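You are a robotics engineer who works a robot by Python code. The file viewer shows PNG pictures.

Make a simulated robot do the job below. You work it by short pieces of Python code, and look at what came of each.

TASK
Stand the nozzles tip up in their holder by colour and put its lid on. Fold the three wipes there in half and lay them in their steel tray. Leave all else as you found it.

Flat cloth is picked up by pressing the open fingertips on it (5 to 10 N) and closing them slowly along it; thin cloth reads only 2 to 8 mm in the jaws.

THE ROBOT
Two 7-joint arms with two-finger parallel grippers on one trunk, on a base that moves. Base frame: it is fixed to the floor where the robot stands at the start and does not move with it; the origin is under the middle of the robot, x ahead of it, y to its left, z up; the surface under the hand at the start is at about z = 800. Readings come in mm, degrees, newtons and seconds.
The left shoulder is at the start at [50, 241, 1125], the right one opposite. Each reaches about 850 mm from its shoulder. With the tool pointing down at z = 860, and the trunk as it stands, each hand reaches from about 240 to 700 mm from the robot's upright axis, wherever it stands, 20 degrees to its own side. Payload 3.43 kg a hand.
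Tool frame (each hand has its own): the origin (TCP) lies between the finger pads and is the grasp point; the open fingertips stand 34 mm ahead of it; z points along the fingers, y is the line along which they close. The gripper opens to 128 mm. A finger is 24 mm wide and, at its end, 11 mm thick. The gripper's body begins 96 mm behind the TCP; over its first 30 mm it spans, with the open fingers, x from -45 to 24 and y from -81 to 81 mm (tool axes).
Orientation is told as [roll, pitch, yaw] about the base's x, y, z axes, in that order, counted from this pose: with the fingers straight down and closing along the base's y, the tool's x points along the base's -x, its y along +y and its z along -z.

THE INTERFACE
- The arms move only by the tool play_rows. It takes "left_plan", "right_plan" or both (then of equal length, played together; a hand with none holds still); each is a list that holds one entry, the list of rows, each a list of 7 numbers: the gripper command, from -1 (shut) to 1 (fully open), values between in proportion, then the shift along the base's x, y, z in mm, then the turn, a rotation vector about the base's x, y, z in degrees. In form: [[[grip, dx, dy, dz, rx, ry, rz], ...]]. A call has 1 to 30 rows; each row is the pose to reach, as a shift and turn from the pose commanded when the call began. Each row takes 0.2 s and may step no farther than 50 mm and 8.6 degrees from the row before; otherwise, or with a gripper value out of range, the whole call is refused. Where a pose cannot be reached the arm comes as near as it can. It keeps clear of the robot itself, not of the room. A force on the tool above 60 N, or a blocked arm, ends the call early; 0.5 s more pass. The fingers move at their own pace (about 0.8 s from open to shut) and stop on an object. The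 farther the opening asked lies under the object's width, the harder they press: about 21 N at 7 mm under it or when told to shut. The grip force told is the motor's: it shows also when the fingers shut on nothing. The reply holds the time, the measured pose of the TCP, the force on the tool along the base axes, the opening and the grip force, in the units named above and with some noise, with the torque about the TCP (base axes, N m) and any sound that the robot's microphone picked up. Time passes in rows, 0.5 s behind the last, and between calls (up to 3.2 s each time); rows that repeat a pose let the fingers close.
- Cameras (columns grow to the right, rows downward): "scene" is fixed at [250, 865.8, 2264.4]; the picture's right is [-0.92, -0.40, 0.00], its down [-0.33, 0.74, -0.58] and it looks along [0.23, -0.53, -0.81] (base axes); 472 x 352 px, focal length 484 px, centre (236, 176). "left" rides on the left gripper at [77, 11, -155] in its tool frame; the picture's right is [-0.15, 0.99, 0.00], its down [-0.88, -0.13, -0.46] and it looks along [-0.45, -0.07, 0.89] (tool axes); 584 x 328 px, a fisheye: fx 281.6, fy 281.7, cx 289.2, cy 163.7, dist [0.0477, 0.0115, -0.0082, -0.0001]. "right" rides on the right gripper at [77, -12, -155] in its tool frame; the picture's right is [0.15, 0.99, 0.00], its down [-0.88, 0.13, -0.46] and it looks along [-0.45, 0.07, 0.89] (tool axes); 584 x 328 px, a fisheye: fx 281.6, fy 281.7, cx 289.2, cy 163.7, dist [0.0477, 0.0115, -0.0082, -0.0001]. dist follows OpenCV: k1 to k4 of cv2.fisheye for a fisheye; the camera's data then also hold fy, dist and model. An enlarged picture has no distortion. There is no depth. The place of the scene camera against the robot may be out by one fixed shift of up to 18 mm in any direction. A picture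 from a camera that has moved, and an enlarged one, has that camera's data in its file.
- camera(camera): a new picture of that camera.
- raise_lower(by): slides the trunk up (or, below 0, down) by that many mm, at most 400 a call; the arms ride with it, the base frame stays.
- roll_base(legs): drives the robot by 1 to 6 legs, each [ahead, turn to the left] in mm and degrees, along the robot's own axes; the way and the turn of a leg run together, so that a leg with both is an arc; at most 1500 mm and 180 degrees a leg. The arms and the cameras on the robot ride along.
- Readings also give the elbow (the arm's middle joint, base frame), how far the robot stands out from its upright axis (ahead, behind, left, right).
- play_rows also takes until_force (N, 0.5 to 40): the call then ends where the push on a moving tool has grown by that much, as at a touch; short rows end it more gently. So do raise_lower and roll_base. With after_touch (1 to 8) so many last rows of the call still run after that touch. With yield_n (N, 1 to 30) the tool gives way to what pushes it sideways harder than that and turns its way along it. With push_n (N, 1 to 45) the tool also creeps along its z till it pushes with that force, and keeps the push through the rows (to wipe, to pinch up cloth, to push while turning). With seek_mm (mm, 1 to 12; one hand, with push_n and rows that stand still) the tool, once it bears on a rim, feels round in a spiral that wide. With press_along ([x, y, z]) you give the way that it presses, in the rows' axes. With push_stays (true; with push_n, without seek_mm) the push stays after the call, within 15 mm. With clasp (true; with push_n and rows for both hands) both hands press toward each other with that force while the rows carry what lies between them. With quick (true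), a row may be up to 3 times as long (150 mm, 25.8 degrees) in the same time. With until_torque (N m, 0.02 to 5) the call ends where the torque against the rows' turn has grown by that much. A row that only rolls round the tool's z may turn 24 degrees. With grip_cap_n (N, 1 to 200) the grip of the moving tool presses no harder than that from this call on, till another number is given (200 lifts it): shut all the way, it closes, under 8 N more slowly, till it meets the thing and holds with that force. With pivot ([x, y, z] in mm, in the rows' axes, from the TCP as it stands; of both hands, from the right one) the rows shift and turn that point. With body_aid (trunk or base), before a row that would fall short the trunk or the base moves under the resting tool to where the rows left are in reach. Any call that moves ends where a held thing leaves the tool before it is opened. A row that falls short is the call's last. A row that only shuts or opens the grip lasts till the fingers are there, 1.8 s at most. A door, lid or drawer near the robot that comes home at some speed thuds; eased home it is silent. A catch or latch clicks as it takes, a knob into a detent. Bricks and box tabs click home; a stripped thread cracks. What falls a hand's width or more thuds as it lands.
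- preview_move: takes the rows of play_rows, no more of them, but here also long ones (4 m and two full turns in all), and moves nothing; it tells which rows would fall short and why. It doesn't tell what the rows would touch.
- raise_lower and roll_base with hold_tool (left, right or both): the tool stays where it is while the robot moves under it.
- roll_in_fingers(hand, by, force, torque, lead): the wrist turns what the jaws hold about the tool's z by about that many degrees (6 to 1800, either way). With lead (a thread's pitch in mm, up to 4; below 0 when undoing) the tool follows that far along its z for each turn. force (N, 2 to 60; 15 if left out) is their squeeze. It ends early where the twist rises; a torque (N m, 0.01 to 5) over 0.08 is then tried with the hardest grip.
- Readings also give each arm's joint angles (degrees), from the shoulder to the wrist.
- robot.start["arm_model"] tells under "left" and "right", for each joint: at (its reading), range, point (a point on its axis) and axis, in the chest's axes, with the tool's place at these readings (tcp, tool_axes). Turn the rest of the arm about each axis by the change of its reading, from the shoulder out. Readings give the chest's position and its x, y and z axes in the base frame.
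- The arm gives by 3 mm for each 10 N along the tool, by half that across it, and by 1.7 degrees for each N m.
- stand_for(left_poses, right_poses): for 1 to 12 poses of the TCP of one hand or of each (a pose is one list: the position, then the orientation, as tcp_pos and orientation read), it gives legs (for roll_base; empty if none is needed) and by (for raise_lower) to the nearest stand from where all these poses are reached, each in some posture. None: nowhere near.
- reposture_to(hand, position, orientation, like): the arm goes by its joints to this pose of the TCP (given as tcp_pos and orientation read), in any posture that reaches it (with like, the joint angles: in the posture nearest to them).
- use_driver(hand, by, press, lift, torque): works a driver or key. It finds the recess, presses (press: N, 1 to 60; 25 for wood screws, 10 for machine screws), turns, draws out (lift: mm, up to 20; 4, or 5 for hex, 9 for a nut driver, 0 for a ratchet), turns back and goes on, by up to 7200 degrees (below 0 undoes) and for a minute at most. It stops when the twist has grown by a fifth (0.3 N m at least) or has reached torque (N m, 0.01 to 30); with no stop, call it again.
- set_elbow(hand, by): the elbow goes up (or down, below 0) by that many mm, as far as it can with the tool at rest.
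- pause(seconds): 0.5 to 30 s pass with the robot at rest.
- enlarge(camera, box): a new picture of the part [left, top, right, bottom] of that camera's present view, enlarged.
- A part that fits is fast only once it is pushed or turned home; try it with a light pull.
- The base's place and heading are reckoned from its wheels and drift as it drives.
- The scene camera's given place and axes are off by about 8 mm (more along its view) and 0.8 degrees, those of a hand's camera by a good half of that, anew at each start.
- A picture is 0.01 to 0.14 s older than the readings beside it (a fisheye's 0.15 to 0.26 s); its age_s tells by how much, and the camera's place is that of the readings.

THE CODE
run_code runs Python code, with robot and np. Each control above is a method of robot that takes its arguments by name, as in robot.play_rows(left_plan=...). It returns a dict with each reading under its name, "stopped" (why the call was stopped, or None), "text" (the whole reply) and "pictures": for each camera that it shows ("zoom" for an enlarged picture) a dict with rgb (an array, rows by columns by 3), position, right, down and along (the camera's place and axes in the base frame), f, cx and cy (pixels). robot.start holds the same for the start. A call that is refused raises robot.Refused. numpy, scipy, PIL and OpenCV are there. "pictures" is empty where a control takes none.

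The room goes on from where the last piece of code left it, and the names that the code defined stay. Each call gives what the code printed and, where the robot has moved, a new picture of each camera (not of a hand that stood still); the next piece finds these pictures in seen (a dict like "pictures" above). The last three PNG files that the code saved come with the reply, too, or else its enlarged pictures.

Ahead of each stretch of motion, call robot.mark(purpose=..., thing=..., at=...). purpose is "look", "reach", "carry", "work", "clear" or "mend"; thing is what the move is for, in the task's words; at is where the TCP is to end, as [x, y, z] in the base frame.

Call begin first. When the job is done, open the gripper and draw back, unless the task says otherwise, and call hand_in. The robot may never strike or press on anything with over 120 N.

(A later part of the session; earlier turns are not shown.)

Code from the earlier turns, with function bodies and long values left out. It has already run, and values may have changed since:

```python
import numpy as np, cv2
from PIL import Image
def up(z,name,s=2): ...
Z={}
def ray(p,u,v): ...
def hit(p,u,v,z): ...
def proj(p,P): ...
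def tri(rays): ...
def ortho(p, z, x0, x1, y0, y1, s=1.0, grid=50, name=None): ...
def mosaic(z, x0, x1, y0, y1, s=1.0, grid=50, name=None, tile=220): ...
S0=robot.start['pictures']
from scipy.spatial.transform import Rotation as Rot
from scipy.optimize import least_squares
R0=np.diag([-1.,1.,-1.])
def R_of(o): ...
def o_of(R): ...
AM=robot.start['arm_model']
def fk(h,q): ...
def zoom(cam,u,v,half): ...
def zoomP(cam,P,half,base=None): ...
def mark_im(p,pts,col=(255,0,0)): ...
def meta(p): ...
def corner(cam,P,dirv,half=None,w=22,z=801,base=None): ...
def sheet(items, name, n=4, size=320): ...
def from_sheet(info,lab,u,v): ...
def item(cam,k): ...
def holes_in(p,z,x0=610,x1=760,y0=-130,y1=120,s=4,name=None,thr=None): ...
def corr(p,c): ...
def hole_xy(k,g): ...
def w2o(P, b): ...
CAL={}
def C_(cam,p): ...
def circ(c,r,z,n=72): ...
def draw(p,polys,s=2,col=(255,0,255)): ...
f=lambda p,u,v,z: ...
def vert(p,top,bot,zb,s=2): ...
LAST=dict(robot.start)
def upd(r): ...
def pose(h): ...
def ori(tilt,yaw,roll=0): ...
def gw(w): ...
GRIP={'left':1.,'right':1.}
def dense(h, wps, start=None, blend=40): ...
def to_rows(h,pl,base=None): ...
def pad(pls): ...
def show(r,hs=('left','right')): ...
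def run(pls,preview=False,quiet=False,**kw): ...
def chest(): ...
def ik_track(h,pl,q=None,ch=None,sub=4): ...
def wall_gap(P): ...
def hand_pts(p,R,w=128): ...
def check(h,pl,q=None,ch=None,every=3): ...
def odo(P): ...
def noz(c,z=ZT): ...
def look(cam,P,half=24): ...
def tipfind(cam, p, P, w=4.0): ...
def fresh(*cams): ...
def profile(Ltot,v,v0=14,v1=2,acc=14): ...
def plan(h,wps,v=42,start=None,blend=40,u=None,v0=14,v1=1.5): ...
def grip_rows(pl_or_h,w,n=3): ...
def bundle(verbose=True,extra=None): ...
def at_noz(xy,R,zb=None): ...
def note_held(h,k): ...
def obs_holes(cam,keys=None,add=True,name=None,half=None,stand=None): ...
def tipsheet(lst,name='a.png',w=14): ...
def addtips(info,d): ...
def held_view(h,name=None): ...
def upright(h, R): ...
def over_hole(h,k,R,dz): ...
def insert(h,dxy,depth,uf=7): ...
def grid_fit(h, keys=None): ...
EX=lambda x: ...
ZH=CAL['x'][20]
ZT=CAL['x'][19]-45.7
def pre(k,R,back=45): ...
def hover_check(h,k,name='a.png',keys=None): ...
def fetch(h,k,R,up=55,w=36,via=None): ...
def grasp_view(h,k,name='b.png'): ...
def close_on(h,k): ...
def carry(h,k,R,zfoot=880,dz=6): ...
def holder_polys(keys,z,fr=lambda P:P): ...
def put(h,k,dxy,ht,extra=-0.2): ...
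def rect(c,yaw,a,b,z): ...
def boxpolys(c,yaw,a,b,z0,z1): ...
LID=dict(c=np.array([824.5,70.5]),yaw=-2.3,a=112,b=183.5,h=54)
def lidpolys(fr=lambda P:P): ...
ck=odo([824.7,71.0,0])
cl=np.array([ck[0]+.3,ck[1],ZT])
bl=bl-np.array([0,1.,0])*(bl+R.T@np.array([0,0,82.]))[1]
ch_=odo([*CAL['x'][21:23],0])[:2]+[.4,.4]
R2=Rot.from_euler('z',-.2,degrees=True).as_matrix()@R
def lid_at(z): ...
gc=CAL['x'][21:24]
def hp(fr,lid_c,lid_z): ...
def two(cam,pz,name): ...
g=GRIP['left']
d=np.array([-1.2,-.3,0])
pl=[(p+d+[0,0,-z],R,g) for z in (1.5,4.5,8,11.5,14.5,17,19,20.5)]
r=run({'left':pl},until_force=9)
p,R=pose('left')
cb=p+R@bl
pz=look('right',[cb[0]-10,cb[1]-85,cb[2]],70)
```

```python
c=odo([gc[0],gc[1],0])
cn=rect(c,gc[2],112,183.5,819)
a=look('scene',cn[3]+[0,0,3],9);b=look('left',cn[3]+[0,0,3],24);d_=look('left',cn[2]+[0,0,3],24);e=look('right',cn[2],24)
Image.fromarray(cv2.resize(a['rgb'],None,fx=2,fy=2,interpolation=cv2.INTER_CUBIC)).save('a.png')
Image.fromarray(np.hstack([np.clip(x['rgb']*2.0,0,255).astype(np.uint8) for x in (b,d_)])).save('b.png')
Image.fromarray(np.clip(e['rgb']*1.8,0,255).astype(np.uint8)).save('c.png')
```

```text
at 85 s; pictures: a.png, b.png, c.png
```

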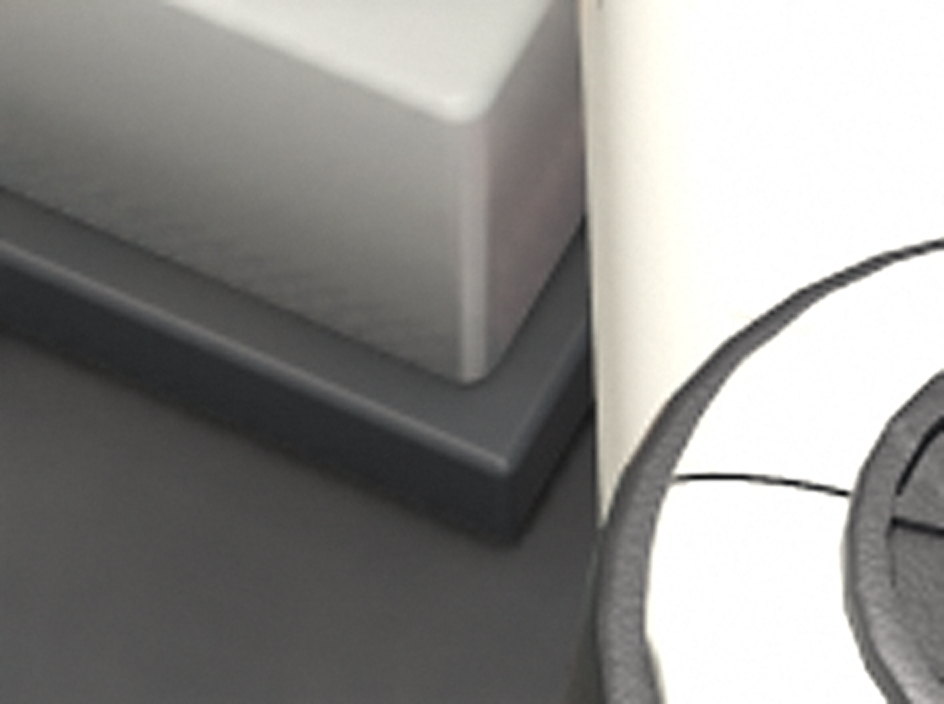

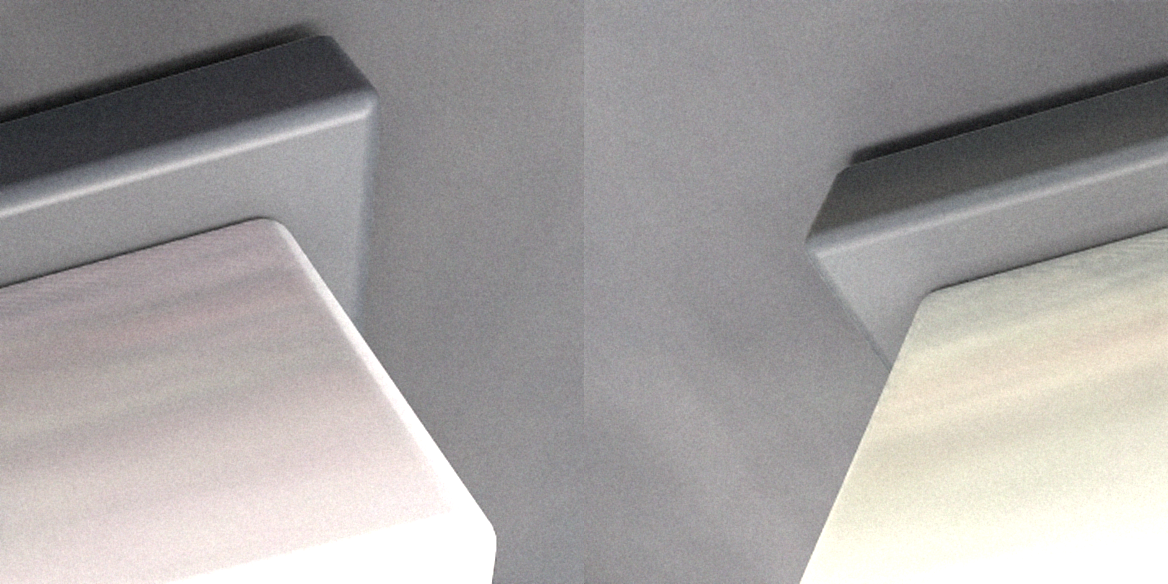

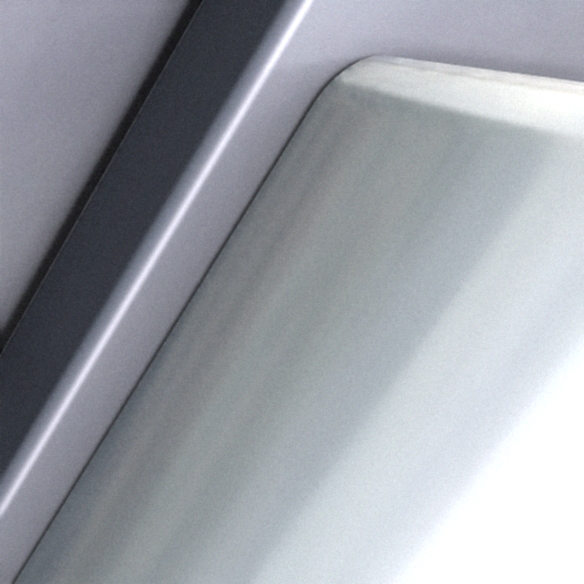

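```python
def Rc(h,tilt,lean,yaw=0):
    s=1 if h=='left' else -1
    return (Rot.from_euler('z',yaw,degrees=True)*Rot.from_euler('y',-tilt,degrees=True)*Rot.from_euler('x',-s*lean,degrees=True)*Rot.from_euler('z',s*90,degrees=True)).as_matrix()@R0
TIP=np.array([0,0,33.])
def chest_at(bx,by,th):
    return np.array([bx,by,1125.5]),Rot.from_euler('z',th,degrees=True).as_matrix()
def ik_elbow(h,p,R,ch,q0,ez):
    c,A=ch;rng=np.array(AM[h]['range'])
    def res(q):
        p1,R1,pts=fk(h,q)
        return np.concatenate([c+A@p1-p,Rot.from_matrix(R@(A@R1).T).as_rotvec()*300,[(c[2]+pts[3][2]-ez)*.2]])
    s=least_squares(res,np.clip(q0,rng[:,0]+1,rng[:,1]-1),bounds=(rng[:,0],rng[:,1]))
    return s.x,np.linalg.norm(s.fun[:6]),c+A@fk(h,s.x)[2][3]
WIP={'pink':(445,174,100,14,3),'cream':(432,-115,100,14,3),'brown':(420,-405,88,19,-4)}
def sim(base,ezR,tiltS=33,verbose=True):
    ch=chest_at(*base);out={}
    for h,s in (('left',1),('right',-1)):
        q=None
        for nm,(x,y,hw,lL,lR) in WIP.items():
            ln=lL if s>0 else lR
            keys=[((x,y+s*hw,860),0),((x,y+s*hw,802),0),((x,y+s*hw,975),5),((600,-335+s*hw,975),20),((790,-335+s*hw,965),tiltS),((790,-335+s*hw,905),tiltS),((665,-335+s*hw,815),22),((640,-335+s*hw,880),22)]
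            wps=[(np.array(k)-Rc(h,t,ln,-3)@TIP,Rc(h,t,ln,-3),None) for k,t in keys]
            if q is None:
                q0=np.array(LAST[h+'_joint angles']);q0[6]=-20
                q,e,el=ik_elbow(h,wps[0][0],wps[0][1],ch,q0,ezR if s<0 else 1170);prev=wps[0][:2]
                out[h+'0']=q
                if verbose: print(h,'start',q.round(),round(e,1),el.round())
                wps=wps[1:]
            pl=plan(h,wps,start=prev,v=45,blend=1);tr=ik_track(h,pl,q,ch);q=tr[-1][0];prev=wps[-1][:2]
            Q=np.array([t[0] for t in tr]);E=np.array([t[1] for t in tr])
            if verbose: print(' ',nm,'err %.1f'%max(t[3] for t in tr),'elbow gap %.0f'%(wall_gap(E)[0]-62),'hand gap %.0f'%min(wall_gap(hand_pts(p,R,44))[0] for p,R,g in pl),'qmin',Q.min(0).round(),'qmax',Q.max(0).round())
    return out
for base in ((118,-1,0),(118,-1,-14)):
    print(base);sim(base,1310,45 if base[2]==0 else 33)
Z['a']=up(robot.enlarge(camera='scene',box=[280,170,440,330]),'a.png')
```

```text
(118, -1, 0)
left start [ 137.   78. -142.  129.  -76.   71.  -49.] 0.0 [ 231.  541. 1170.]
  pink err 51.4 elbow gap 597 hand gap 276 qmin [  88.  -23. -145.   34. -109.   47.  -49.] qmax [150.  82. -97. 131. -61.  85. -12.]
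  cream err 40.5 elbow gap 597 hand gap 275 qmin [  85.  -23. -102.   34. -116.   50.  -28.] qmax [108.  24. -84. 125. -76.  79.   7.]
  brown err 68.3 elbow gap 596 hand gap 201 qmin [  81.  -23. -102.   35. -112.   44.  -30.] qmax [107. -16. -84.  69. -83.  76.   5.]
right start [ 129.   -9. -123.  103.  -50.   47.   -2.] 0.0 [ 410. -177. 1310.]
  pink err 0.3 elbow gap -51 hand gap 66 qmin [ 124.  -12. -147.   86.  -92.   26.  -65.] qmax [ 156.   74. -114.  124.  -45.   74.    1.]
  cream err 0.3 elbow gap -54 hand gap 64 qmin [ 121.   49. -147.   86.  -94.   28.  -65.] qmax [ 154.   76. -131.  138.  -61.   82.  -12.]
  brown err 4.7 elbow gap -68 hand gap 27 qmin [ 113.   59. -147.   90. -115.   40.  -71.] qmax [ 150.  109. -117.  121.  -87.  115.  -38.]
(118, -1, -14)
left start [ 65. 110. -71. 139. -77.  72. -52.] 0.0 [ 220.  528. 1170.]
  pink err 0.3 elbow gap 598 hand gap 276 qmin [  61.   -5.  -82.   47. -125.   64.  -53.] qmax [ 90. 114. -43. 140. -62. 102.   4.]
  cream err 0.3 elbow gap 599 hand gap 276 qmin [  63.   -5.  -83.   47. -124.   67.  -29.] qmax [ 91.  39. -59. 136. -85. 103.  21.]
  brown err 0.3 elbow gap 541 hand gap 201 qmin [  71.  -17.  -81.   49. -126.   64.  -31.] qmax [  88.    2.  -68.   83. -108.   95.   14.]
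right start [ 132.  -23. -121.   91.  -39.   49.  -17.] 0.4 [ 349. -166. 1304.]
  pink err 2.9 elbow gap -15 hand gap 65 qmin [ 105.  -23. -137.   49.  -70.   41.  -86.] qmax [ 139.   48. -108.  111.  -43.   62.  -10.]
  cream err 0.3 elbow gap -17 hand gap 65 qmin [ 105.   25. -141.   49.  -73.   40.  -86.] qmax [ 145.   49. -125.  126.  -55.   65.  -25.]
  brown err 0.3 elbow gap -65 hand gap 27 qmin [ 107.   24. -147.   55.  -85.   43.  -72.] qmax [ 150.   71. -125.  111.  -70.   88.  -55.]
at 85 s; pictures: a.png
```

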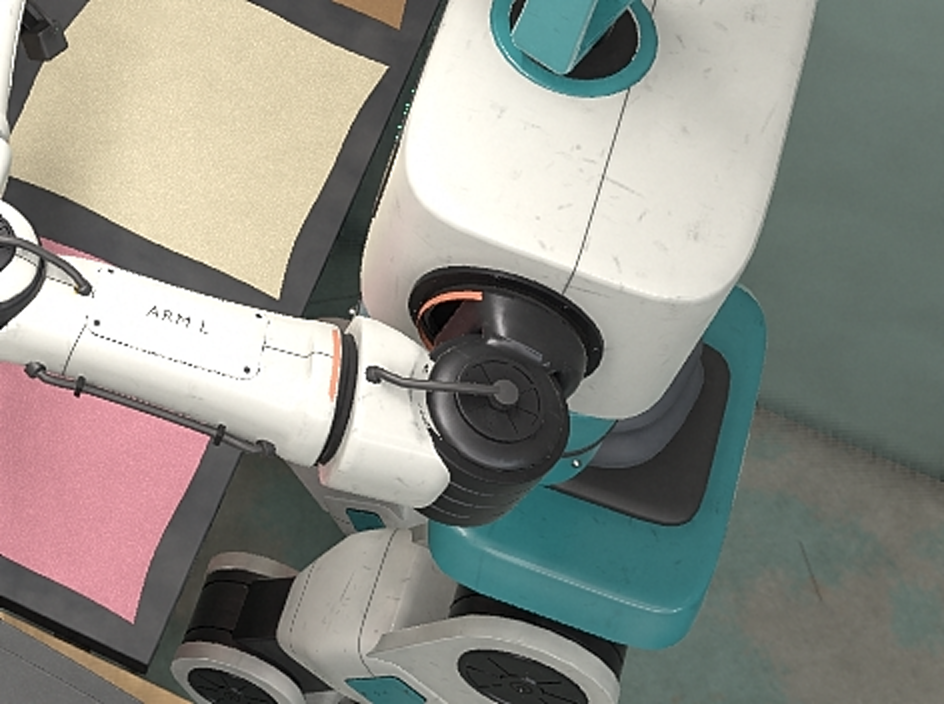

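```python
sc=C_('scene',S0['scene'])
def old(u,v): return 376+(u/2-236)/2.0465,266+(v/2-176)/2.0465
def new(u,v): return 360+(u/2-236)/2.2,250+(v/2-176)/2.2
def stereo(a,b):
    o1,d1=ray(sc,*old(*a));o2,d2=ray(sc,*new(*b));X,e=tri([(o1,d1),(o2-[118,0,0],d2)]);return X.round(),np.round(e,1)
print('teal rear left',stereo((835,618),(668,645)))
print('teal front left',stereo((600,540),(431,545)))
print('hip lamp',stereo((524,306),(353,312)))
print('display low corner',stereo((563,220),(380,215)))
print('knee L',stereo((385,655),(222,690)))
print('teal rear right',stereo((905,330),(750,290)))
for (u,v) in ((362,300),(375,225),(400,125),(432,15)): print([hit(sc,*new(u,v),z).round() for z in (800,900,1000,1100)])
```

```text
teal rear left (array([ -47.,  396., 1300.]), array([8.8, 8.8]))
teal front left (array([  67.,  395., 1295.]), array([4.1, 4.1]))
hip lamp (array([ 138.,  318., 1349.]), array([6.9, 6.9]))
display low corner (array([ 141.,  310., 1425.]), array([6.1, 6.1]))
knee L (array([ 137.,  453., 1173.]), array([8.7, 8.7]))
teal rear right (array([ -27.,  275., 1401.]), array([3.6, 3.6]))
[array([254., -10., 800.]), array([254.,  50., 900.]), array([ 254.,  110., 1000.]), array([ 254.,  169., 1100.])]
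[array([264., -79., 800.]), array([263., -15., 900.]), array([ 262.,   50., 1000.]), array([ 262.,  114., 1100.])]
[array([ 273., -180.,  800.]), array([ 271., -108.,  900.]), array([ 270.,  -37., 1000.]), array([ 269.,   34., 1100.])]
[array([ 279., -300.,  800.]), array([ 277., -220.,  900.]), array([ 276., -141., 1000.]), array([ 274.,  -62., 1100.])]
at 85 s; pictures: none, as the robot has not moved
```

```python
po=C_('scene',robot.enlarge(camera='scene',box=[280,180,472,352])['pictures']['zoom']);pn=C_('scene',Z['a'])
print(po['f'],po['cx'],po['cy'],pn['f'],pn['cx'],pn['cy'])
def stereo(a,b):
    o1,d1=ray(po,a[0]/2,a[1]/2);o2,d2=ray(pn,b[0]/2,b[1]/2);X,e=tri([(o1,d1),(o2-[118,0,0],d2)]);return X.round(),np.round(e,1)
print('teal rear left',stereo((835,618),(668,645)))
print('teal front left',stereo((600,540),(431,545)))
print('hip lamp',stereo((524,306),(353,312)))
print('display low corner',stereo((563,220),(380,215)))
print('shoulder',stereo((728,407),(503,392)))
Image.fromarray(draw(po,[],2)).save('a.png')
```

```text
989.6 -11.0 -8.2 1063.8 -36.8 13.2
teal rear left (array([-130.,  196.,  864.]), array([2.4, 2.4]))
teal front left (array([ 37., 202., 870.]), array([4.5, 4.5]))
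hip lamp (array([139.,  67., 908.]), array([0.4, 0.4]))
display low corner (array([ 143.,   79., 1058.]), array([0.7, 0.7]))
shoulder (array([  54.,  295., 1273.]), array([0.7, 0.7]))
at 85 s; pictures: a.png
```

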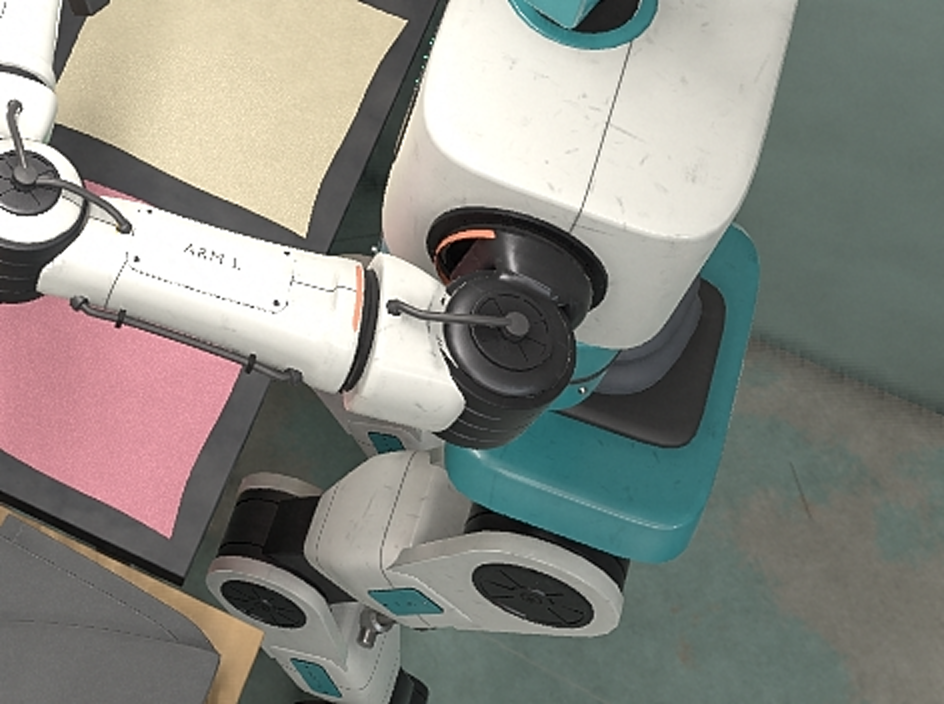

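```python
def stereo(a,b):
    o1,d1=ray(po,a[0]/2,a[1]/2);o2,d2=ray(po,b[0]/2,b[1]/2);X,e=tri([(o1,d1),(o2-[118,0,0],d2)]);return X.round(),np.round(e,1)
print('knee hub',stereo((384,654),(268,598)))
print('thigh hub',stereo((682,664),(533,595)))
print('patch',stereo((540,659),(405,601)))
print('housing front',stereo((430,600),(304,545)))
print('housing seam',stereo((520,605),(383,555)))
print('teal rear',stereo((835,618),(668,560)))
print('teal front',stereo((592,535),(446,475)))
print('cable plug',stereo((487,685),(368,635)))
def P6(h,tip,t,ln):
    R=Rc(h,t,ln,-3);return [float(a) for a in np.concatenate([np.array(tip)-R@TIP,o_of(R)])]
for t in (45,33,20,10,0):
    r=robot.stand_for(left_poses=[P6('left',(790,-240,905),t,14),P6('left',(665,-240,815),min(t,22),14)],right_poses=[P6('right',(790,-440,905),t,0),P6('right',(665,-440,815),min(t,22),0)])
    print(t,r['text'])
for y in (-200,-260,-320,-380):
  for x in (700,780):
    print(x,y,robot.stand_for(left_poses=[P6('left',(x,y,815),0,0)])['text'].replace('\n',' '))
```

```text
knee hub (array([124., 167., 383.]), array([3., 3.]))
thigh hub (array([-62., 216., 745.]), array([2.9, 2.9]))
patch (array([ 17., 197., 590.]), array([0.8, 0.8]))
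housing front (array([111., 160., 528.]), array([1.2, 1.2]))
housing seam (array([ 47., 173., 616.]), array([2.4, 2.4]))
teal rear (array([-130.,  195.,  861.]), array([2.7, 2.7]))
teal front (array([ 28., 156., 765.]), array([0.7, 0.7]))
cable plug (array([ 23., 146., 349.]), array([0., 0.]))
45 legs: [[0.0, -90.0], [225.0, 0.0], [0.0, 90.0]]
by: 0.0
33 legs: [[0.0, -90.0], [225.0, 0.0], [0.0, 90.0]]
by: 0.0
20 legs: [[0.0, -90.0], [225.0, 0.0], [0.0, 90.0]]
by: 0.0
10 legs: None
by: None
0 legs: None
by: None
700 -200 legs: [[0.0, 45.0], [-106.1, 0.0], [0.0, -105.0]] by: 0.0
780 -200 legs: [[0.0, -90.0]] by: -100.0
700 -260 legs: [[0.0, 63.4], [-167.7, 0.0], [0.0, -123.4]] by: 0.0
780 -260 legs: [[0.0, -90.0]] by: -100.0
700 -320 legs: [[0.0, 63.4], [-167.7, 0.0], [0.0, -123.4]] by: 0.0
780 -320 legs: [[0.0, -90.0], [75.0, 0.0]] by: -100.0
700 -380 legs: [[0.0, 71.6], [-237.2, 0.0], [0.0, -131.6]] by: 0.0
780 -380 legs: [[0.0, -90.0], [75.0, 0.0]] by: -100.0
at 85 s; pictures: scene
```

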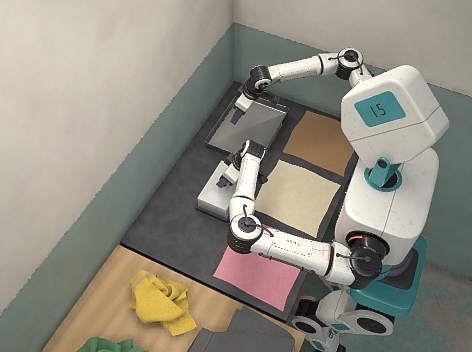

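```python
def keyseq(h,nm,tiltS,yc=-335,W=None):
    s=1 if h=='left' else -1
    x,y,hw,lL,lR=(W or WIP)[nm];ln=lL if s>0 else lR
    keys=[((x,y+s*hw,860),0),((x,y+s*hw,802),0),((x+10,y+s*hw,975),5),((640,yc+s*hw,975),28),((785,yc+s*hw,965),tiltS),((785,yc+s*hw,905),tiltS),((660,yc+s*hw,815),22),((640,yc+s*hw,880),22)]
    return [(np.array(k)-Rc(h,t,ln,-3)@TIP,Rc(h,t,ln,-3),None) for k,t in keys]
def sim1(h,nm,base,q,tiltS,prev=None,ez=None,W=None,detail=False):
    ch=chest_at(*base);wps=keyseq(h,nm,tiltS,W=W)
    if ez is not None:
        q,e,el=ik_elbow(h,wps[0][0],wps[0][1],ch,q,ez);prev=wps[0][:2];wps=wps[1:]
    pl=plan(h,wps,start=prev,v=48,blend=1);tr=ik_track(h,pl,q,ch)
    Q=np.array([t[0] for t in tr]);E=np.array([t[1] for t in tr]);G=np.array([wall_gap(e)[0]-62 for e in E])
    print(' ',h,nm,'err %.1f'%max(t[3] for t in tr),'elbow gap first %.0f min %.0f at'%(G[0],G.min()),pl[G.argmin()][0].round(),'ez',E[0][2].round(),'qmin',Q.min(0).round(),'qmax',Q.max(0).round())
    return tr[-1][0],wps[-1][:2]
WIP={'pink':(445,174,98,18,-3),'cream':(432,-115,98,18,-3),'brown':(420,-405,88,22,-6)}
for base in ((110,2,-22),(105,3,-28),(118,-1,-32)):
    print(base)
    for nm in ('cream','brown'):
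        sim1('left',nm,base,np.array([95,40,-95,120,-80,80,-20.]),42,ez=1170)
        for ez in (1240,1290): sim1('right',nm,base,np.array([125,25,-125,100,-60,60,-30.]),42,ez=ez)
```

```text
(110, 2, -22)
  left cream err 0.2 elbow gap first 847 min 637 at [ 744. -226.  913.] ez 1163.0 qmin [  96.   12. -112.   74. -116.   52.   -4.] qmax [119.  53. -95. 143. -74.  72.  21.]
  right cream err 0.3 elbow gap first 56 min -2 at [ 617. -422. 1004.] ez 1233.0 qmin [  97.   20. -119.   52.  -89.   42.  -71.] qmax [ 125.   37. -107.  114.  -66.   78.  -23.]
  right cream err 0.3 elbow gap first 92 min 16 at [ 617. -422. 1004.] ez 1284.0 qmin [ 103.   13. -131.   52.  -77.   36.  -72.] qmax [ 136.   33. -120.  114.  -57.   68.  -27.]
  left brown err 0.3 elbow gap first 561 min 557 at [ 422. -305.  854.] ez 1163.0 qmin [  95.   -3. -113.   74. -117.   47.   -5.] qmax [112.  15. -94.  92. -83.  67.  24.]
  right brown err 0.3 elbow gap first -35 min -36 at [ 421. -490.  857.] ez 1235.0 qmin [ 105.   15. -142.   54.  -82.   35.  -73.] qmax [ 138.   51. -125.  102.  -70.   78.  -60.]
  right brown err 0.3 elbow gap first -25 min -27 at [ 421. -490.  857.] ez 1253.0 qmin [ 107.   13. -147.   54.  -77.   33.  -74.] qmax [ 142.   49. -129.  102.  -66.   74.  -61.]
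(105, 3, -28)
  left cream err 28.6 elbow gap first 845 min 637 at [ 667. -226.  858.] ez 1163.0 qmin [  98.   21. -116.   81. -118.   53.    0.] qmax [123.  61. -98. 144. -73.  74.  24.]
  right cream err 0.3 elbow gap first 71 min 21 at [ 617. -422. 1004.] ez 1233.0 qmin [  93.    5. -118.   33.  -83.   44.  -84.] qmax [ 124.   27. -105.  107.  -65.   78.  -29.]
  right cream err 0.3 elbow gap first 109 min 39 at [ 617. -422. 1004.] ez 1284.0 qmin [  97.    3. -130.   33.  -70.   40.  -86.] qmax [ 135.   23. -118.  107.  -55.   67.  -34.]
  left brown err 0.3 elbow gap first 554 min 550 at [ 422. -305.  854.] ez 1163.0 qmin [  95.    4. -113.   81. -121.   49.   -1.] qmax [112.  24. -95.  98. -84.  68.  29.]
  right brown err 0.2 elbow gap first -19 min -20 at [ 421. -490.  857.] ez 1235.0 qmin [  98.    2. -136.   36.  -76.   39.  -78.] qmax [ 131.   41. -119.   94.  -67.   76.  -65.]
  right brown err 0.3 elbow gap first 4 min 0 at [ 421. -490.  857.] ez 1266.0 qmin [ 101.    1. -147.   36.  -66.   36.  -80.] qmax [ 138.   36. -128.   94.  -59.   69.  -69.]
(118, -1, -32)
  left cream err 83.1 elbow gap first 844 min 635 at [ 667. -226.  858.] ez 1158.0 qmin [ 100.   27. -119.   90. -121.   55.    6.] qmax [128.  68. -99. 144. -71.  75.  27.]
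  right cream err 0.3 elbow gap first 73 min 24 at [ 617. -422. 1004.] ez 1233.0 qmin [  93.   -1. -117.   29.  -83.   44.  -87.] qmax [ 124.   22. -104.  107.  -65.   77.  -30.]
  right cream err 0.3 elbow gap first 112 min 42 at [ 617. -422. 1004.] ez 1284.0 qmin [  96.   -2. -128.   29.  -70.   41.  -88.] qmax [ 135.   19. -116.  107.  -54.   67.  -35.]
  left brown err 0.3 elbow gap first 542 min 538 at [ 422. -305.  854.] ez 1163.0 qmin [  95.    9. -113.   90. -125.   53.    4.] qmax [113.  31. -95. 105. -86.  70.  36.]
  right brown err 0.3 elbow gap first -16 min -18 at [ 421. -490.  857.] ez 1234.0 qmin [  98.   -2. -134.   33.  -76.   40.  -80.] qmax [ 129.   38. -117.   93.  -67.   75.  -66.]
  right brown err 0.3 elbow gap first 13 min 9 at [ 421. -490.  857.] ez 1273.0 qmin [ 100.   -5. -147.   33.  -63.   36.  -82.] qmax [ 137.   31. -129.   93.  -56.   67.  -70.]
at 85 s; pictures: none, as the robot has not moved
```

```python
def chest_at(bx,by,th,dz=0):
    return np.array([bx,by,1125.5+dz]),Rot.from_euler('z',th,degrees=True).as_matrix()
def keyseq(h,nm,tiltS,yc=-335,W=None):
    s=1 if h=='left' else -1
    x,y,hw,lL,lR=(W or WIP)[nm];ln=lL if s>0 else lR
    keys=[((x,y+s*hw,860),0),((x,y+s*hw,802),0),((x+15,y+s*hw,965),5),((700,max(y,-300)*.4+yc*.6+s*hw,965),28),((780,yc+s*hw,955),tiltS),((780,yc+s*hw,905),tiltS),((660,yc+s*hw,815),22),((655,yc+s*hw,880),20)]
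    return [(np.array(k)-Rc(h,t,ln,-3)@TIP,Rc(h,t,ln,-3),None) for k,t in keys]
for base in ((112,1,-24,100),(112,1,-28,100),(118,-1,-32,100)):
    print(base)
    for nm in ('cream','brown'):
        sim1('left',nm,base,np.array([95,40,-95,120,-80,80,-20.]),40,ez=1220)
        for ez in (1300,1350): sim1('right',nm,base,np.array([115,25,-125,100,-60,60,-30.]),40,ez=ez)
```

```text
(112, 1, -24, 100)
  left cream err 13.7 elbow gap first 826 min 624 at [ 668. -226.  859.] ez 1212.0 qmin [  85.   13. -122.   73. -128.   47.    5.] qmax [ 108.   55. -110.  144. -101.   64.   28.]
  right cream err 0.3 elbow gap first 80 min 37 at [ 644. -431.  911.] ez 1292.0 qmin [  88.   11. -129.   43.  -90.   34.  -74.] qmax [ 119.   22. -115.  114.  -77.   64.  -20.]
  right cream err 0.3 elbow gap first 129 min 51 at [ 644. -431.  911.] ez 1342.0 qmin [  91.    2. -142.   43.  -78.   29.  -75.] qmax [ 130.   19. -127.  114.  -66.   51.  -22.]
  left brown err 0.3 elbow gap first 542 min 539 at [ 421. -305.  850.] ez 1212.0 qmin [  86.   -4. -121.   73. -126.   39.    7.] qmax [ 104.   18. -104.   94.  -93.   57.   29.]
  right brown err 0.3 elbow gap first -31 min -35 at [ 429. -489.  950.] ez 1293.0 qmin [  92.    9. -142.   46.  -84.   31.  -69.] qmax [ 126.   48. -126.  101.  -77.   64.  -60.]
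  right brown err 0.3 elbow gap first -22 min -26 at [ 429. -489.  950.] ez 1307.0 qmin [  93.    8. -147.   46.  -80.   29.  -70.] qmax [ 129.   45. -131.  101.  -74.   61.  -61.]
(112, 1, -28, 100)
  left cream err 44.9 elbow gap first 822 min 623 at [ 668. -226.  859.] ez 1213.0 qmin [  85.   18. -124.   79. -132.   49.    8.] qmax [ 109.   61. -111.  144. -102.   65.   31.]
  right cream err 0.3 elbow gap first 88 min 54 at [ 644. -431.  911.] ez 1292.0 qmin [  85.    4. -129.   31.  -87.   36.  -84.] qmax [ 118.   15. -111.  110.  -75.   63.  -24.]
  right cream err 0.3 elbow gap first 138 min 66 at [ 644. -431.  911.] ez 1341.0 qmin [  87.   -3. -141.   31.  -73.   33.  -86.] qmax [ 129.   12. -123.  110.  -63.   51.  -27.]
  left brown err 0.3 elbow gap first 537 min 533 at [ 421. -305.  850.] ez 1212.0 qmin [  86.    1. -121.   79. -130.   41.   10.] qmax [ 104.   24. -105.   99.  -95.   58.   33.]
  right brown err 0.3 elbow gap first -20 min -23 at [ 429. -489.  950.] ez 1293.0 qmin [  88.    1. -141.   35.  -80.   33.  -74.] qmax [ 123.   41. -123.   97.  -74.   63.  -65.]
  right brown err 0.3 elbow gap first -7 min -11 at [ 429. -489.  950.] ez 1310.0 qmin [  90.    0. -147.   35.  -75.   31.  -75.] qmax [ 127.   37. -129.   97.  -69.   58.  -66.]
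(118, -1, -32, 100)
  left cream err 87.7 elbow gap first 815 min 621 at [ 668. -226.  859.] ez 1212.0 qmin [  85.   24. -127.   86. -137.   50.   12.] qmax [ 111.   68. -112.  144. -103.   67.   35.]
  right cream err 0.3 elbow gap first 94 min 66 at [ 644. -431.  911.] ez 1292.0 qmin [  82.   -7. -128.   17.  -85.   38.  -95.] qmax [ 118.   10. -107.  107.  -74.   63.  -26.]
  right cream err 0.3 elbow gap first 145 min 77 at [ 644. -431.  911.] ez 1341.0 qmin [  84.   -8. -140.   17.  -70.   36.  -96.] qmax [ 129.    6. -119.  107.  -61.   50.  -31.]
  left brown err 0.3 elbow gap first 527 min 524 at [ 421. -305.  850.] ez 1212.0 qmin [  86.    5. -121.   86. -134.   44.   14.] qmax [ 105.   30. -105.  104.  -98.   59.   39.]
  right brown err 0.3 elbow gap first -12 min -15 at [ 429. -489.  950.] ez 1293.0 qmin [  86.   -6. -140.   25.  -78.   35.  -82.] qmax [ 121.   35. -121.   94.  -72.   62.  -67.]
  right brown err 0.3 elbow gap first 4 min 1 at [ 429. -489.  950.] ez 1312.0 qmin [  87.   -7. -147.   25.  -71.   33.  -83.] qmax [ 126.   31. -127.   94.  -65.   56.  -69.]
at 85 s; pictures: none, as the robot has not moved
```

```python
def wipe_mid(p,ks,y_off,z=803):
    # middle of the wipe across x at two places along its length
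    FL,FR,NL,NR=[CAL['P'][k][:2] for k in ks]
    a=(FL+NL)/2;b=(FR+NR)/2;c=(a+b)/2;u=(a-b)/np.linalg.norm(a-b);n=np.array([u[1],-u[0]])
    out=[]
    for t in y_off:
        s=np.arange(-145,145,.25);P=c+u*t+n*s[:,None]
        uv=proj(p,np.c_[P,np.full(len(s),z)])
        v=cv2.remap(p['rgb'],uv[None,:,0].astype(np.float32),uv[None,:,1].astype(np.float32),cv2.INTER_LINEAR)[0,:,0].astype(float)
        v=np.convolve(v,np.ones(5)/5,'same');d=np.gradient(v)
        lo=s[20:130][np.argmax(d[20:130])];hi=s[-130:-20][np.argmin(d[-130:-20])]
        out.append((t,lo,hi))
    return c,u,n,out
fresh('scene')
WM={}
for nm,l in (('pink','p'),('cream','c'),('brown','b')):
    ks=[l+k for k in ('FL','FR','NL','NR')]
    c0=np.mean([CAL['P'][k] for k in ks],0)
    pz=C_('scene',look('scene',c0,70))
    c,u,n,o=wipe_mid(pz,ks,(115,98,60,20,-20,-60,-98,-115));WM[nm]=(c,u,n)
    print(nm,c,'yaw',np.degrees(np.arctan2(-u[0],u[1])).round(1),[(t,round(lo,1),round(hi,1)) for t,lo,hi in o])
ortho(C_('scene',robot.enlarge(camera='scene',box=[200,105,375,320])['pictures']['zoom']),803,250,650,-600,350,1.3,name='a.png');
```

```text
pink [443.98 173.38] yaw -3.5 [(115, np.float64(-122.8), np.float64(126.2)), (98, np.float64(-119.5), np.float64(126.8)), (60, np.float64(-116.2), np.float64(128.2)), (20, np.float64(-118.0), np.float64(132.8)), (-20, np.float64(-118.2), np.float64(134.5)), (-60, np.float64(-139.2), np.float64(127.8)), (-98, np.float64(-120.2), np.float64(130.5)), (-115, np.float64(-124.8), np.float64(124.5))]
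cream [ 430.84 -115.48] yaw -3.5 [(115, np.float64(-123.0), np.float64(112.5)), (98, np.float64(-119.8), np.float64(116.0)), (60, np.float64(-116.8), np.float64(128.5)), (20, np.float64(-118.2), np.float64(133.0)), (-20, np.float64(-118.8), np.float64(124.0)), (-60, np.float64(-118.0), np.float64(127.8)), (-98, np.float64(-121.8), np.float64(125.5)), (-115, np.float64(-124.0), np.float64(125.8))]
brown [ 417.87 -404.95] yaw -3.5 [(115, np.float64(-122.5), np.float64(127.0)), (98, np.float64(-119.8), np.float64(127.0)), (60, np.float64(-117.0), np.float64(128.2)), (20, np.float64(-118.5), np.float64(132.8)), (-20, np.float64(-118.0), np.float64(133.0)), (-60, np.float64(-134.8), np.float64(127.8)), (-98, np.float64(-137.2), np.float64(125.2)), (-115, np.float64(-124.0), np.float64(125.5))]
at 85 s; pictures: a.png
```

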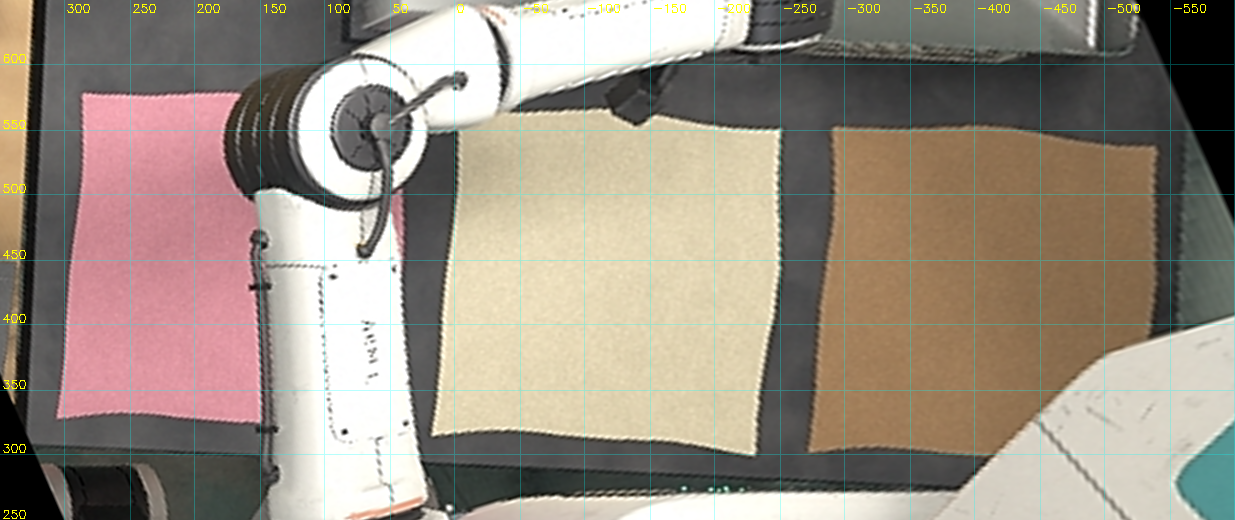

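```python
CFG={'pink':(97,13,1),'cream':(97,13,1),'brown':(88,20,-5)}
def tipp(h,tip,tilt,lean,yaw=-3.5,w=None):
    R=Rc(h,tilt,lean,yaw);return (np.array(tip,float)-R@TIP,R,w)
def both(nm,c,z,tilt,yaw=-3.5,w=None,shrink=0):
    hw,lL,lR=CFG[nm];hw=hw-shrink;u=np.array([-np.sin(np.radians(yaw)),np.cos(np.radians(yaw))])
    c=np.array(c[:2],float)
    return {'left':tipp('left',[*(c+u*hw),z],tilt,lL,yaw,w),'right':tipp('right',[*(c-u*hw),z],tilt,lR,yaw,w)}
def wc(nm): 
    c,u,n=WM[nm];return c+2.5*n
def plan2(ways,v=36,start=None,blend=40,v0=12,v1=1.5):
    # both hands keep in step: the same share of each stretch at the same time
    D={h:dense(h,[w[h] for w in ways],start[h] if start else None,blend) for h in ('left','right')}
    L=np.maximum(np.diff(D['left'][3]),np.diff(D['right'][3]));S=np.concatenate([[0],np.cumsum(L)])
    u=profile(S[-1],v,v0,v1)*S[-1]
    return {h:plan(h,[w[h] for w in ways],start=start[h] if start else None,blend=blend,u=np.interp(u,S,D[h][3])/D[h][3][-1]) for h in D}
def hand_cloud(p,R,w):
    L=[]
    def box(x0,x1,y0,y1,z0,z1,st=14):
        g=np.meshgrid(*[np.linspace(a,b,max(2,int((b-a)/st)+1)) for a,b in ((x0,x1),(y0,y1),(z0,z1))]);L.append(np.stack([a.ravel() for a in g],1))
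    box(-45,24,-81,81,-150,-96);box(-13,13,-w/2-18,w/2+18,-96,34);box(45,100,-38,38,-190,-138);box(-48,48,-48,48,-285,-150)
    return p+np.vstack(L)@R.T
from scipy.spatial import cKDTree
def hand_gap(a,b): return cKDTree(hand_cloud(a[0],a[1],(a[2]+1)*64)).query(hand_cloud(b[0],b[1],(b[2]+1)*64))[0].min()
def simplan(pls,q=None,ch=None,label=''):
    out={}
    for h,pl in pls.items():
        tr=ik_track(h,pl,q[h] if q else None,ch);Q=np.array([t[0] for t in tr]);E=np.array([t[1] for t in tr]);G=np.array([wall_gap(e)[0]-62 for e in E]);out[h]=Q[-1]
        print(label,h,len(pl),'rows err %.1f'%max(t[3] for t in tr),'elbow gap %.0f (row %d)'%(G.min(),G.argmin()),'end',E[-1].round(),'hand gap %.0f'%min(wall_gap(hand_pts(p,R,(g+1)*64))[0] for p,R,g in pl),'qmin',Q.min(0).round(),'qmax',Q.max(0).round())
    if len(pls)==2:
        d=pad(pls);print('    hands apart %.0f'%min(hand_gap(a,b) for a,b in zip(d['left'],d['right'])))
    return out
def ends(pls): return {h:p[-1][:2] for h,p in pls.items()}
def moved(q,ch):
    c,A=ch;return {h:(c+A@fk(h,q[h])[0],A@fk(h,q[h])[1]) for h in q}
pL,RL=pose('left');pre_=both('pink',wc('pink'),850,0,w=44);dn=both('pink',wc('pink'),809,0,w=44)
A1={'left':plan('left',[(pL+[-8,0,42],RL,None),(pre_['left'][0]+[30,-25,50],Rc('left',4,10,-12),44),pre_['left'],dn['left']],v=46),
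    'right':plan('right',[(pre_['right'][0]+[40,-50,60],Rc('right',3,1,4),44),pre_['right'],dn['right']],v=46)}
q=simplan(A1,label='approach')
A2=plan2([both('pink',wc('pink'),985,0)],start=ends(A1));q=simplan(A2,q,label='lift')
TC=np.array([0,-336.])
def lay_ways(nm,zs=804,first=None):
    yw=-2.6;yc=lambda x:-337-0.045*(x-722)
    return (first or [])+[both(nm,(735,yc(735)+25),985,30,yw-3),both(nm,(780,yc(780)),950,38,yw)],[both(nm,(780,yc(780)),zs+103,38,yw),both(nm,(675,yc(675)),zs+15,22,yw)]
for th in (-24,-28):
    ch=chest_at(110,2,th);s_=moved(q,ch);print(th,s_['left'][0].round(),s_['right'][0].round())
    a,b=lay_ways('pink',first=[both('pink',(590,-190),1005,15,-14)])
    A3=plan2(a,start=s_);q3=simplan(A3,q,ch,'carry');A4=plan2(b,start=ends(A3),blend=5);q4=simplan(A4,q3,ch,'lay')
```

```text
approach left 19 rows err 0.3 elbow gap 785 (row 0) end [ 247.  541. 1119.] hand gap 475 qmin [  86.   12.  -98.   89. -106.   72. -108.] qmax [101.  80. -90. 128. -81.  86. -46.]
approach right 18 rows err 0.1 elbow gap 59 (row 0) end [ 476. -214. 1165.] hand gap 221 qmin [  98.   -2. -106.   84.  -94.   72. -130.] qmax [107.  42. -98. 105. -78.  84.  15.]
    hands apart 8
lift left 9 rows err 0.3 elbow gap 1025 (row 8) end [ 258.  537. 1154.] hand gap 769 qmin [ 87.  76. -97. 123. -87.  74. -47.] qmax [106.  80. -82. 129. -65.  97. -42.]
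lift right 9 rows err 0.2 elbow gap 267 (row 7) end [ 454. -229. 1250.] hand gap 578 qmin [  99.   -1. -105.   97.  -84.   73.   10.] qmax [113.   1. -88. 102. -67.  88.  14.]
    hands apart 38
-24 [ 528.  120. 1016.] [ 435.  -59. 1017.]
carry left 18 rows err 0.3 elbow gap 616 (row 17) end [ 549.  115. 1169.] hand gap 271 qmin [  99.   11.  -99.   67. -115.   66.  -40.] qmax [106.  74. -82. 123. -65.  96. -10.]
carry right 18 rows err 0.3 elbow gap 35 (row 8) end [ 310. -419. 1144.] hand gap 80 qmin [ 93.   3. -93.  40. -91.  55. -86.] qmax [113.  25. -88.  98. -68.  90.   8.]
    hands apart 37
lay left 9 rows err 0.2 elbow gap 615 (row 1) end [ 554.  121. 1114.] hand gap 271 qmin [  88.   11. -100.   67. -117.   64.   -9.] qmax [  98.   13.  -99.   77. -111.   66.   -1.]
lay right 9 rows err 0.2 elbow gap 27 (row 8) end [ 273. -462. 1108.] hand gap 80 qmin [ 87.  15. -96.  40. -93.  52. -86.] qmax [ 92.  26. -90.  59. -91.  61. -77.]
    hands apart 38
-28 [ 536.   91. 1016.] [ 430.  -82. 1017.]
carry left 18 rows err 0.2 elbow gap 621 (row 17) end [ 567.  120. 1168.] hand gap 271 qmin [  99.   18.  -98.   73. -117.   69.  -40.] qmax [107.  75. -82. 123. -65.  96.  -7.]
carry right 18 rows err 0.2 elbow gap 47 (row 8) end [ 315. -381. 1142.] hand gap 80 qmin [ 93.   2. -93.  25. -90.  56. -95.] qmax [113.  19. -87.  97. -68.  90.   7.]
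    hands apart 36
lay left 9 rows err 0.2 elbow gap 620 (row 1) end [ 570.  123. 1113.] hand gap 271 qmin [  88.   18. -100.   73. -120.   66.   -6.] qmax [  98.   19.  -99.   82. -113.   68.    3.]
lay right 9 rows err 0.2 elbow gap 47 (row 8) end [ 271. -442. 1104.] hand gap 80 qmin [ 86.   4. -95.  26. -91.  53. -95.] qmax [ 92.  18. -87.  51. -88.  61. -81.]
    hands apart 38
at 85 s; pictures: none, as the robot has not moved
```

```python
g_=GRIP['left'];GRIP['left']=gw(46)
pl_=plan('left',[(pL+[-8,0,42],RL,None),(pre_['left'][0]+[30,-15,50],Rc('left',4,12,-12),44),pre_['left'],dn['left']],v=46)
GRIP['left']=g_
pr_=plan('right',[(pre_['right'][0]+[40,-70,60],Rc('right',3,1,4),44),pre_['right'],dn['right']],v=44)
A1={'left':[(pL,RL,gw(46))]*2+pl_,'right':grip_rows('right',(GRIP['right']+1)*64,5)+pr_}
simplan(A1);run(A1,preview=True);
```

```text
left 21 rows err 0.3 elbow gap 784 (row 0) end [ 247.  541. 1118.] hand gap 475 qmin [  86.   12.  -98.   89. -107.   72. -108.] qmax [101.  80. -89. 128. -79.  85. -46.]
 right 23 rows err 0.1 elbow gap 58 (row 0) end [ 476. -214. 1165.] hand gap 214 qmin [  98.   -2. -106.   82.  -94.   72. -135.] qmax [108.  42. -98. 108. -78.  84.  15.]
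    hands apart 38
23 rows: every row is in reach
at 85 s; pictures: scene
```

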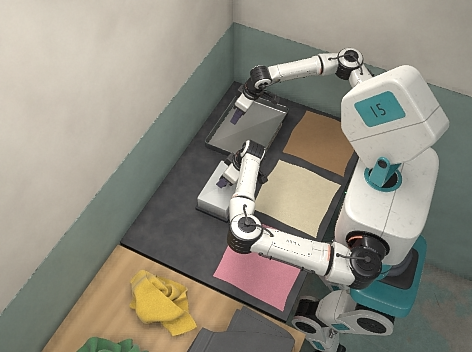

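```python
robot.mark(purpose='reach',thing='pink wipe',at=[float(a) for a in dn['left'][0]])
r=run(A1);print(r['stands out'])
fresh('scene');Z['p']=up(robot.enlarge(camera='scene',box=[180,150,340,320]),'a.png')
```

```text
stopped: None | t 90.7
  left [452.5, 277.4, 840.5] [-0.5, 13.0, 86.5] F [1.3, -0.1, 3.0] w 42.9 gf 0.0 elbow [244.0, 542.0, 1115.0] q [82.6, 79.5, -94.0, 127.9, -88.9, 72.4, -46.4]
  right [440.4, 76.1, 841.8] [0.2, 1.0, -93.4] F [-0.6, -0.1, 0.2] w 43.8 gf 0.1 elbow [476.0, -214.0, 1163.0] q [97.7, -1.5, -105.4, 101.4, -85.8, 72.3, 14.8]
    left joints allow a turn about the tool's z of: [120.0, -210.0]
    right joints allow a turn about the tool's z of: [160.0, -180.0]
    robot x, y, heading: [116.8, -1.7, -0.0]
    chest position: [118.8, -0.6, 1126.5]
[410.0, 280.0, 600.0, 290.0]
at 91 s; pictures: scene, right, left, a.png
```

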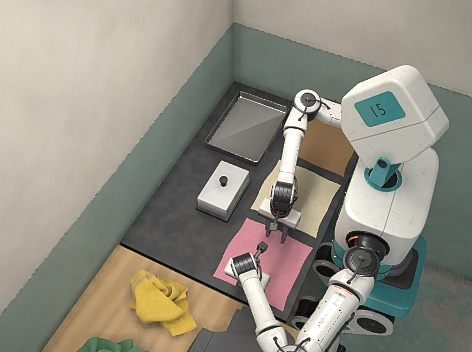

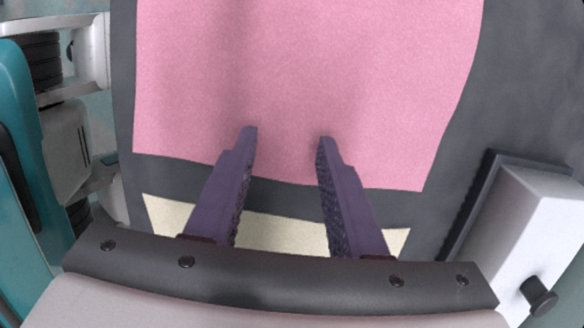

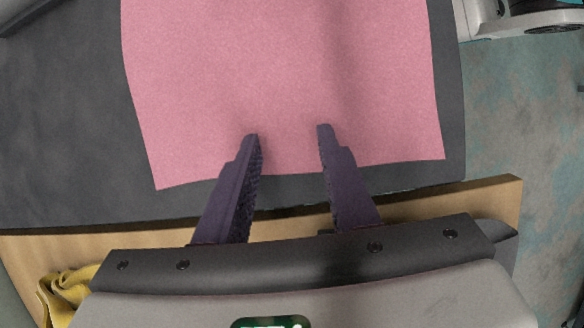

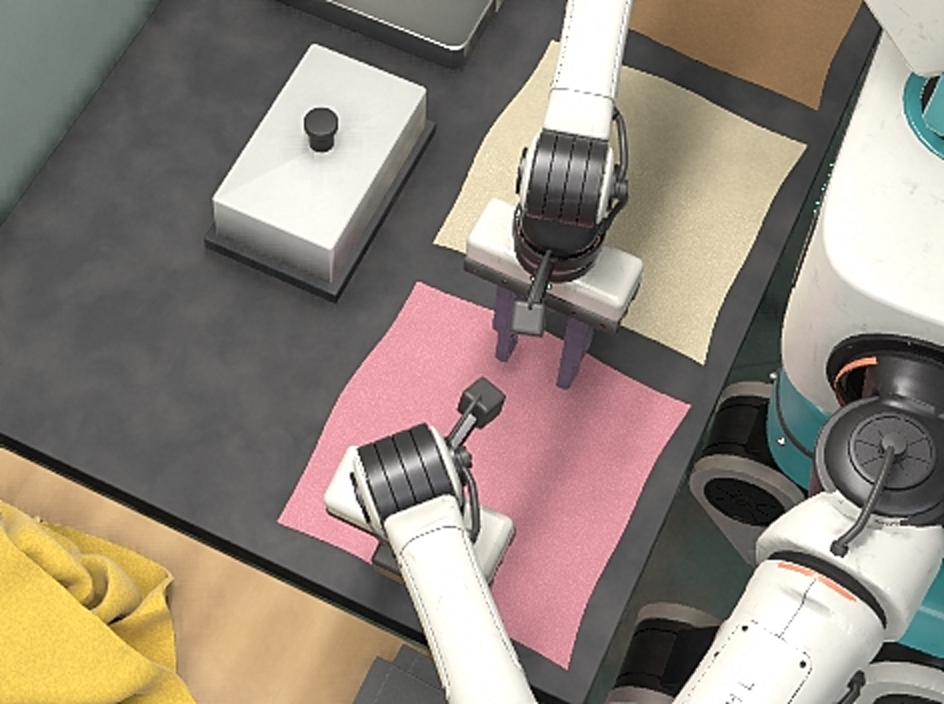

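```python
def pinch(widths=(44,44,44,44,44,38,32,26,20,14,7,0,0,0),F=7):
    pls={h:[(*pose(h),gw(w)) for w in widths] for h in ('left','right')}
    r=run(pls,push_n=F,press_along=[0,0,-1])
    for h in pls: p,R=pose(h);print(h,'tip',p+R@TIP)
    return r
robot.mark(purpose='work',thing='pinch the pink wipe on its middle line',at=[float(a) for a in dn['left'][0]])
r=pinch()
fresh('scene','left','right')
def tipviews(name='b.png',half=70):
    ims=[]
    for h in ('left','right'):
        p,R=pose(h);ims.append(look(h,p+R@TIP,half)['rgb'])
    Image.fromarray(np.hstack(ims)).save(name)
tipviews();Z['p']=up(robot.enlarge(camera='scene',box=[200,200,330,320]),'a.png')
```

```text
stopped: stopped in row 8 (left hand): the held thing left the tool; the commanded pose is now the measured one | t 94.0
  left [451.9, 277.3, 837.8] [0.1, 13.4, 86.4] F [1.3, 0.5, 0.3] w 24.3 gf 0.3 elbow [245.0, 541.0, 1114.0] q [82.1, 79.2, -93.9, 127.3, -88.4, 72.3, -47.2]
  right [439.5, 76.2, 836.0] [0.1, 1.1, -93.4] F [-0.5, 1.2, 1.3] w 23.7 gf 0.2 elbow [476.0, -213.0, 1159.0] q [97.1, -1.7, -105.9, 101.4, -86.4, 71.9, 15.0]
    left joints allow a turn about the tool's z of: [120.0, -220.0]
    right joints allow a turn about the tool's z of: [160.0, -180.0]
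    robot x, y, heading: [116.9, -1.7, -0.0]
    chest position: [118.6, -0.7, 1126.3]
    stopped in row 8 (left hand): the held thing left the tool; the commanded pose is now the measured one
left tip [451.36 269.67 805.7 ]
right tip [439.6   76.83 803.01]
at 94 s; pictures: scene, right, left, b.png, a.png
```

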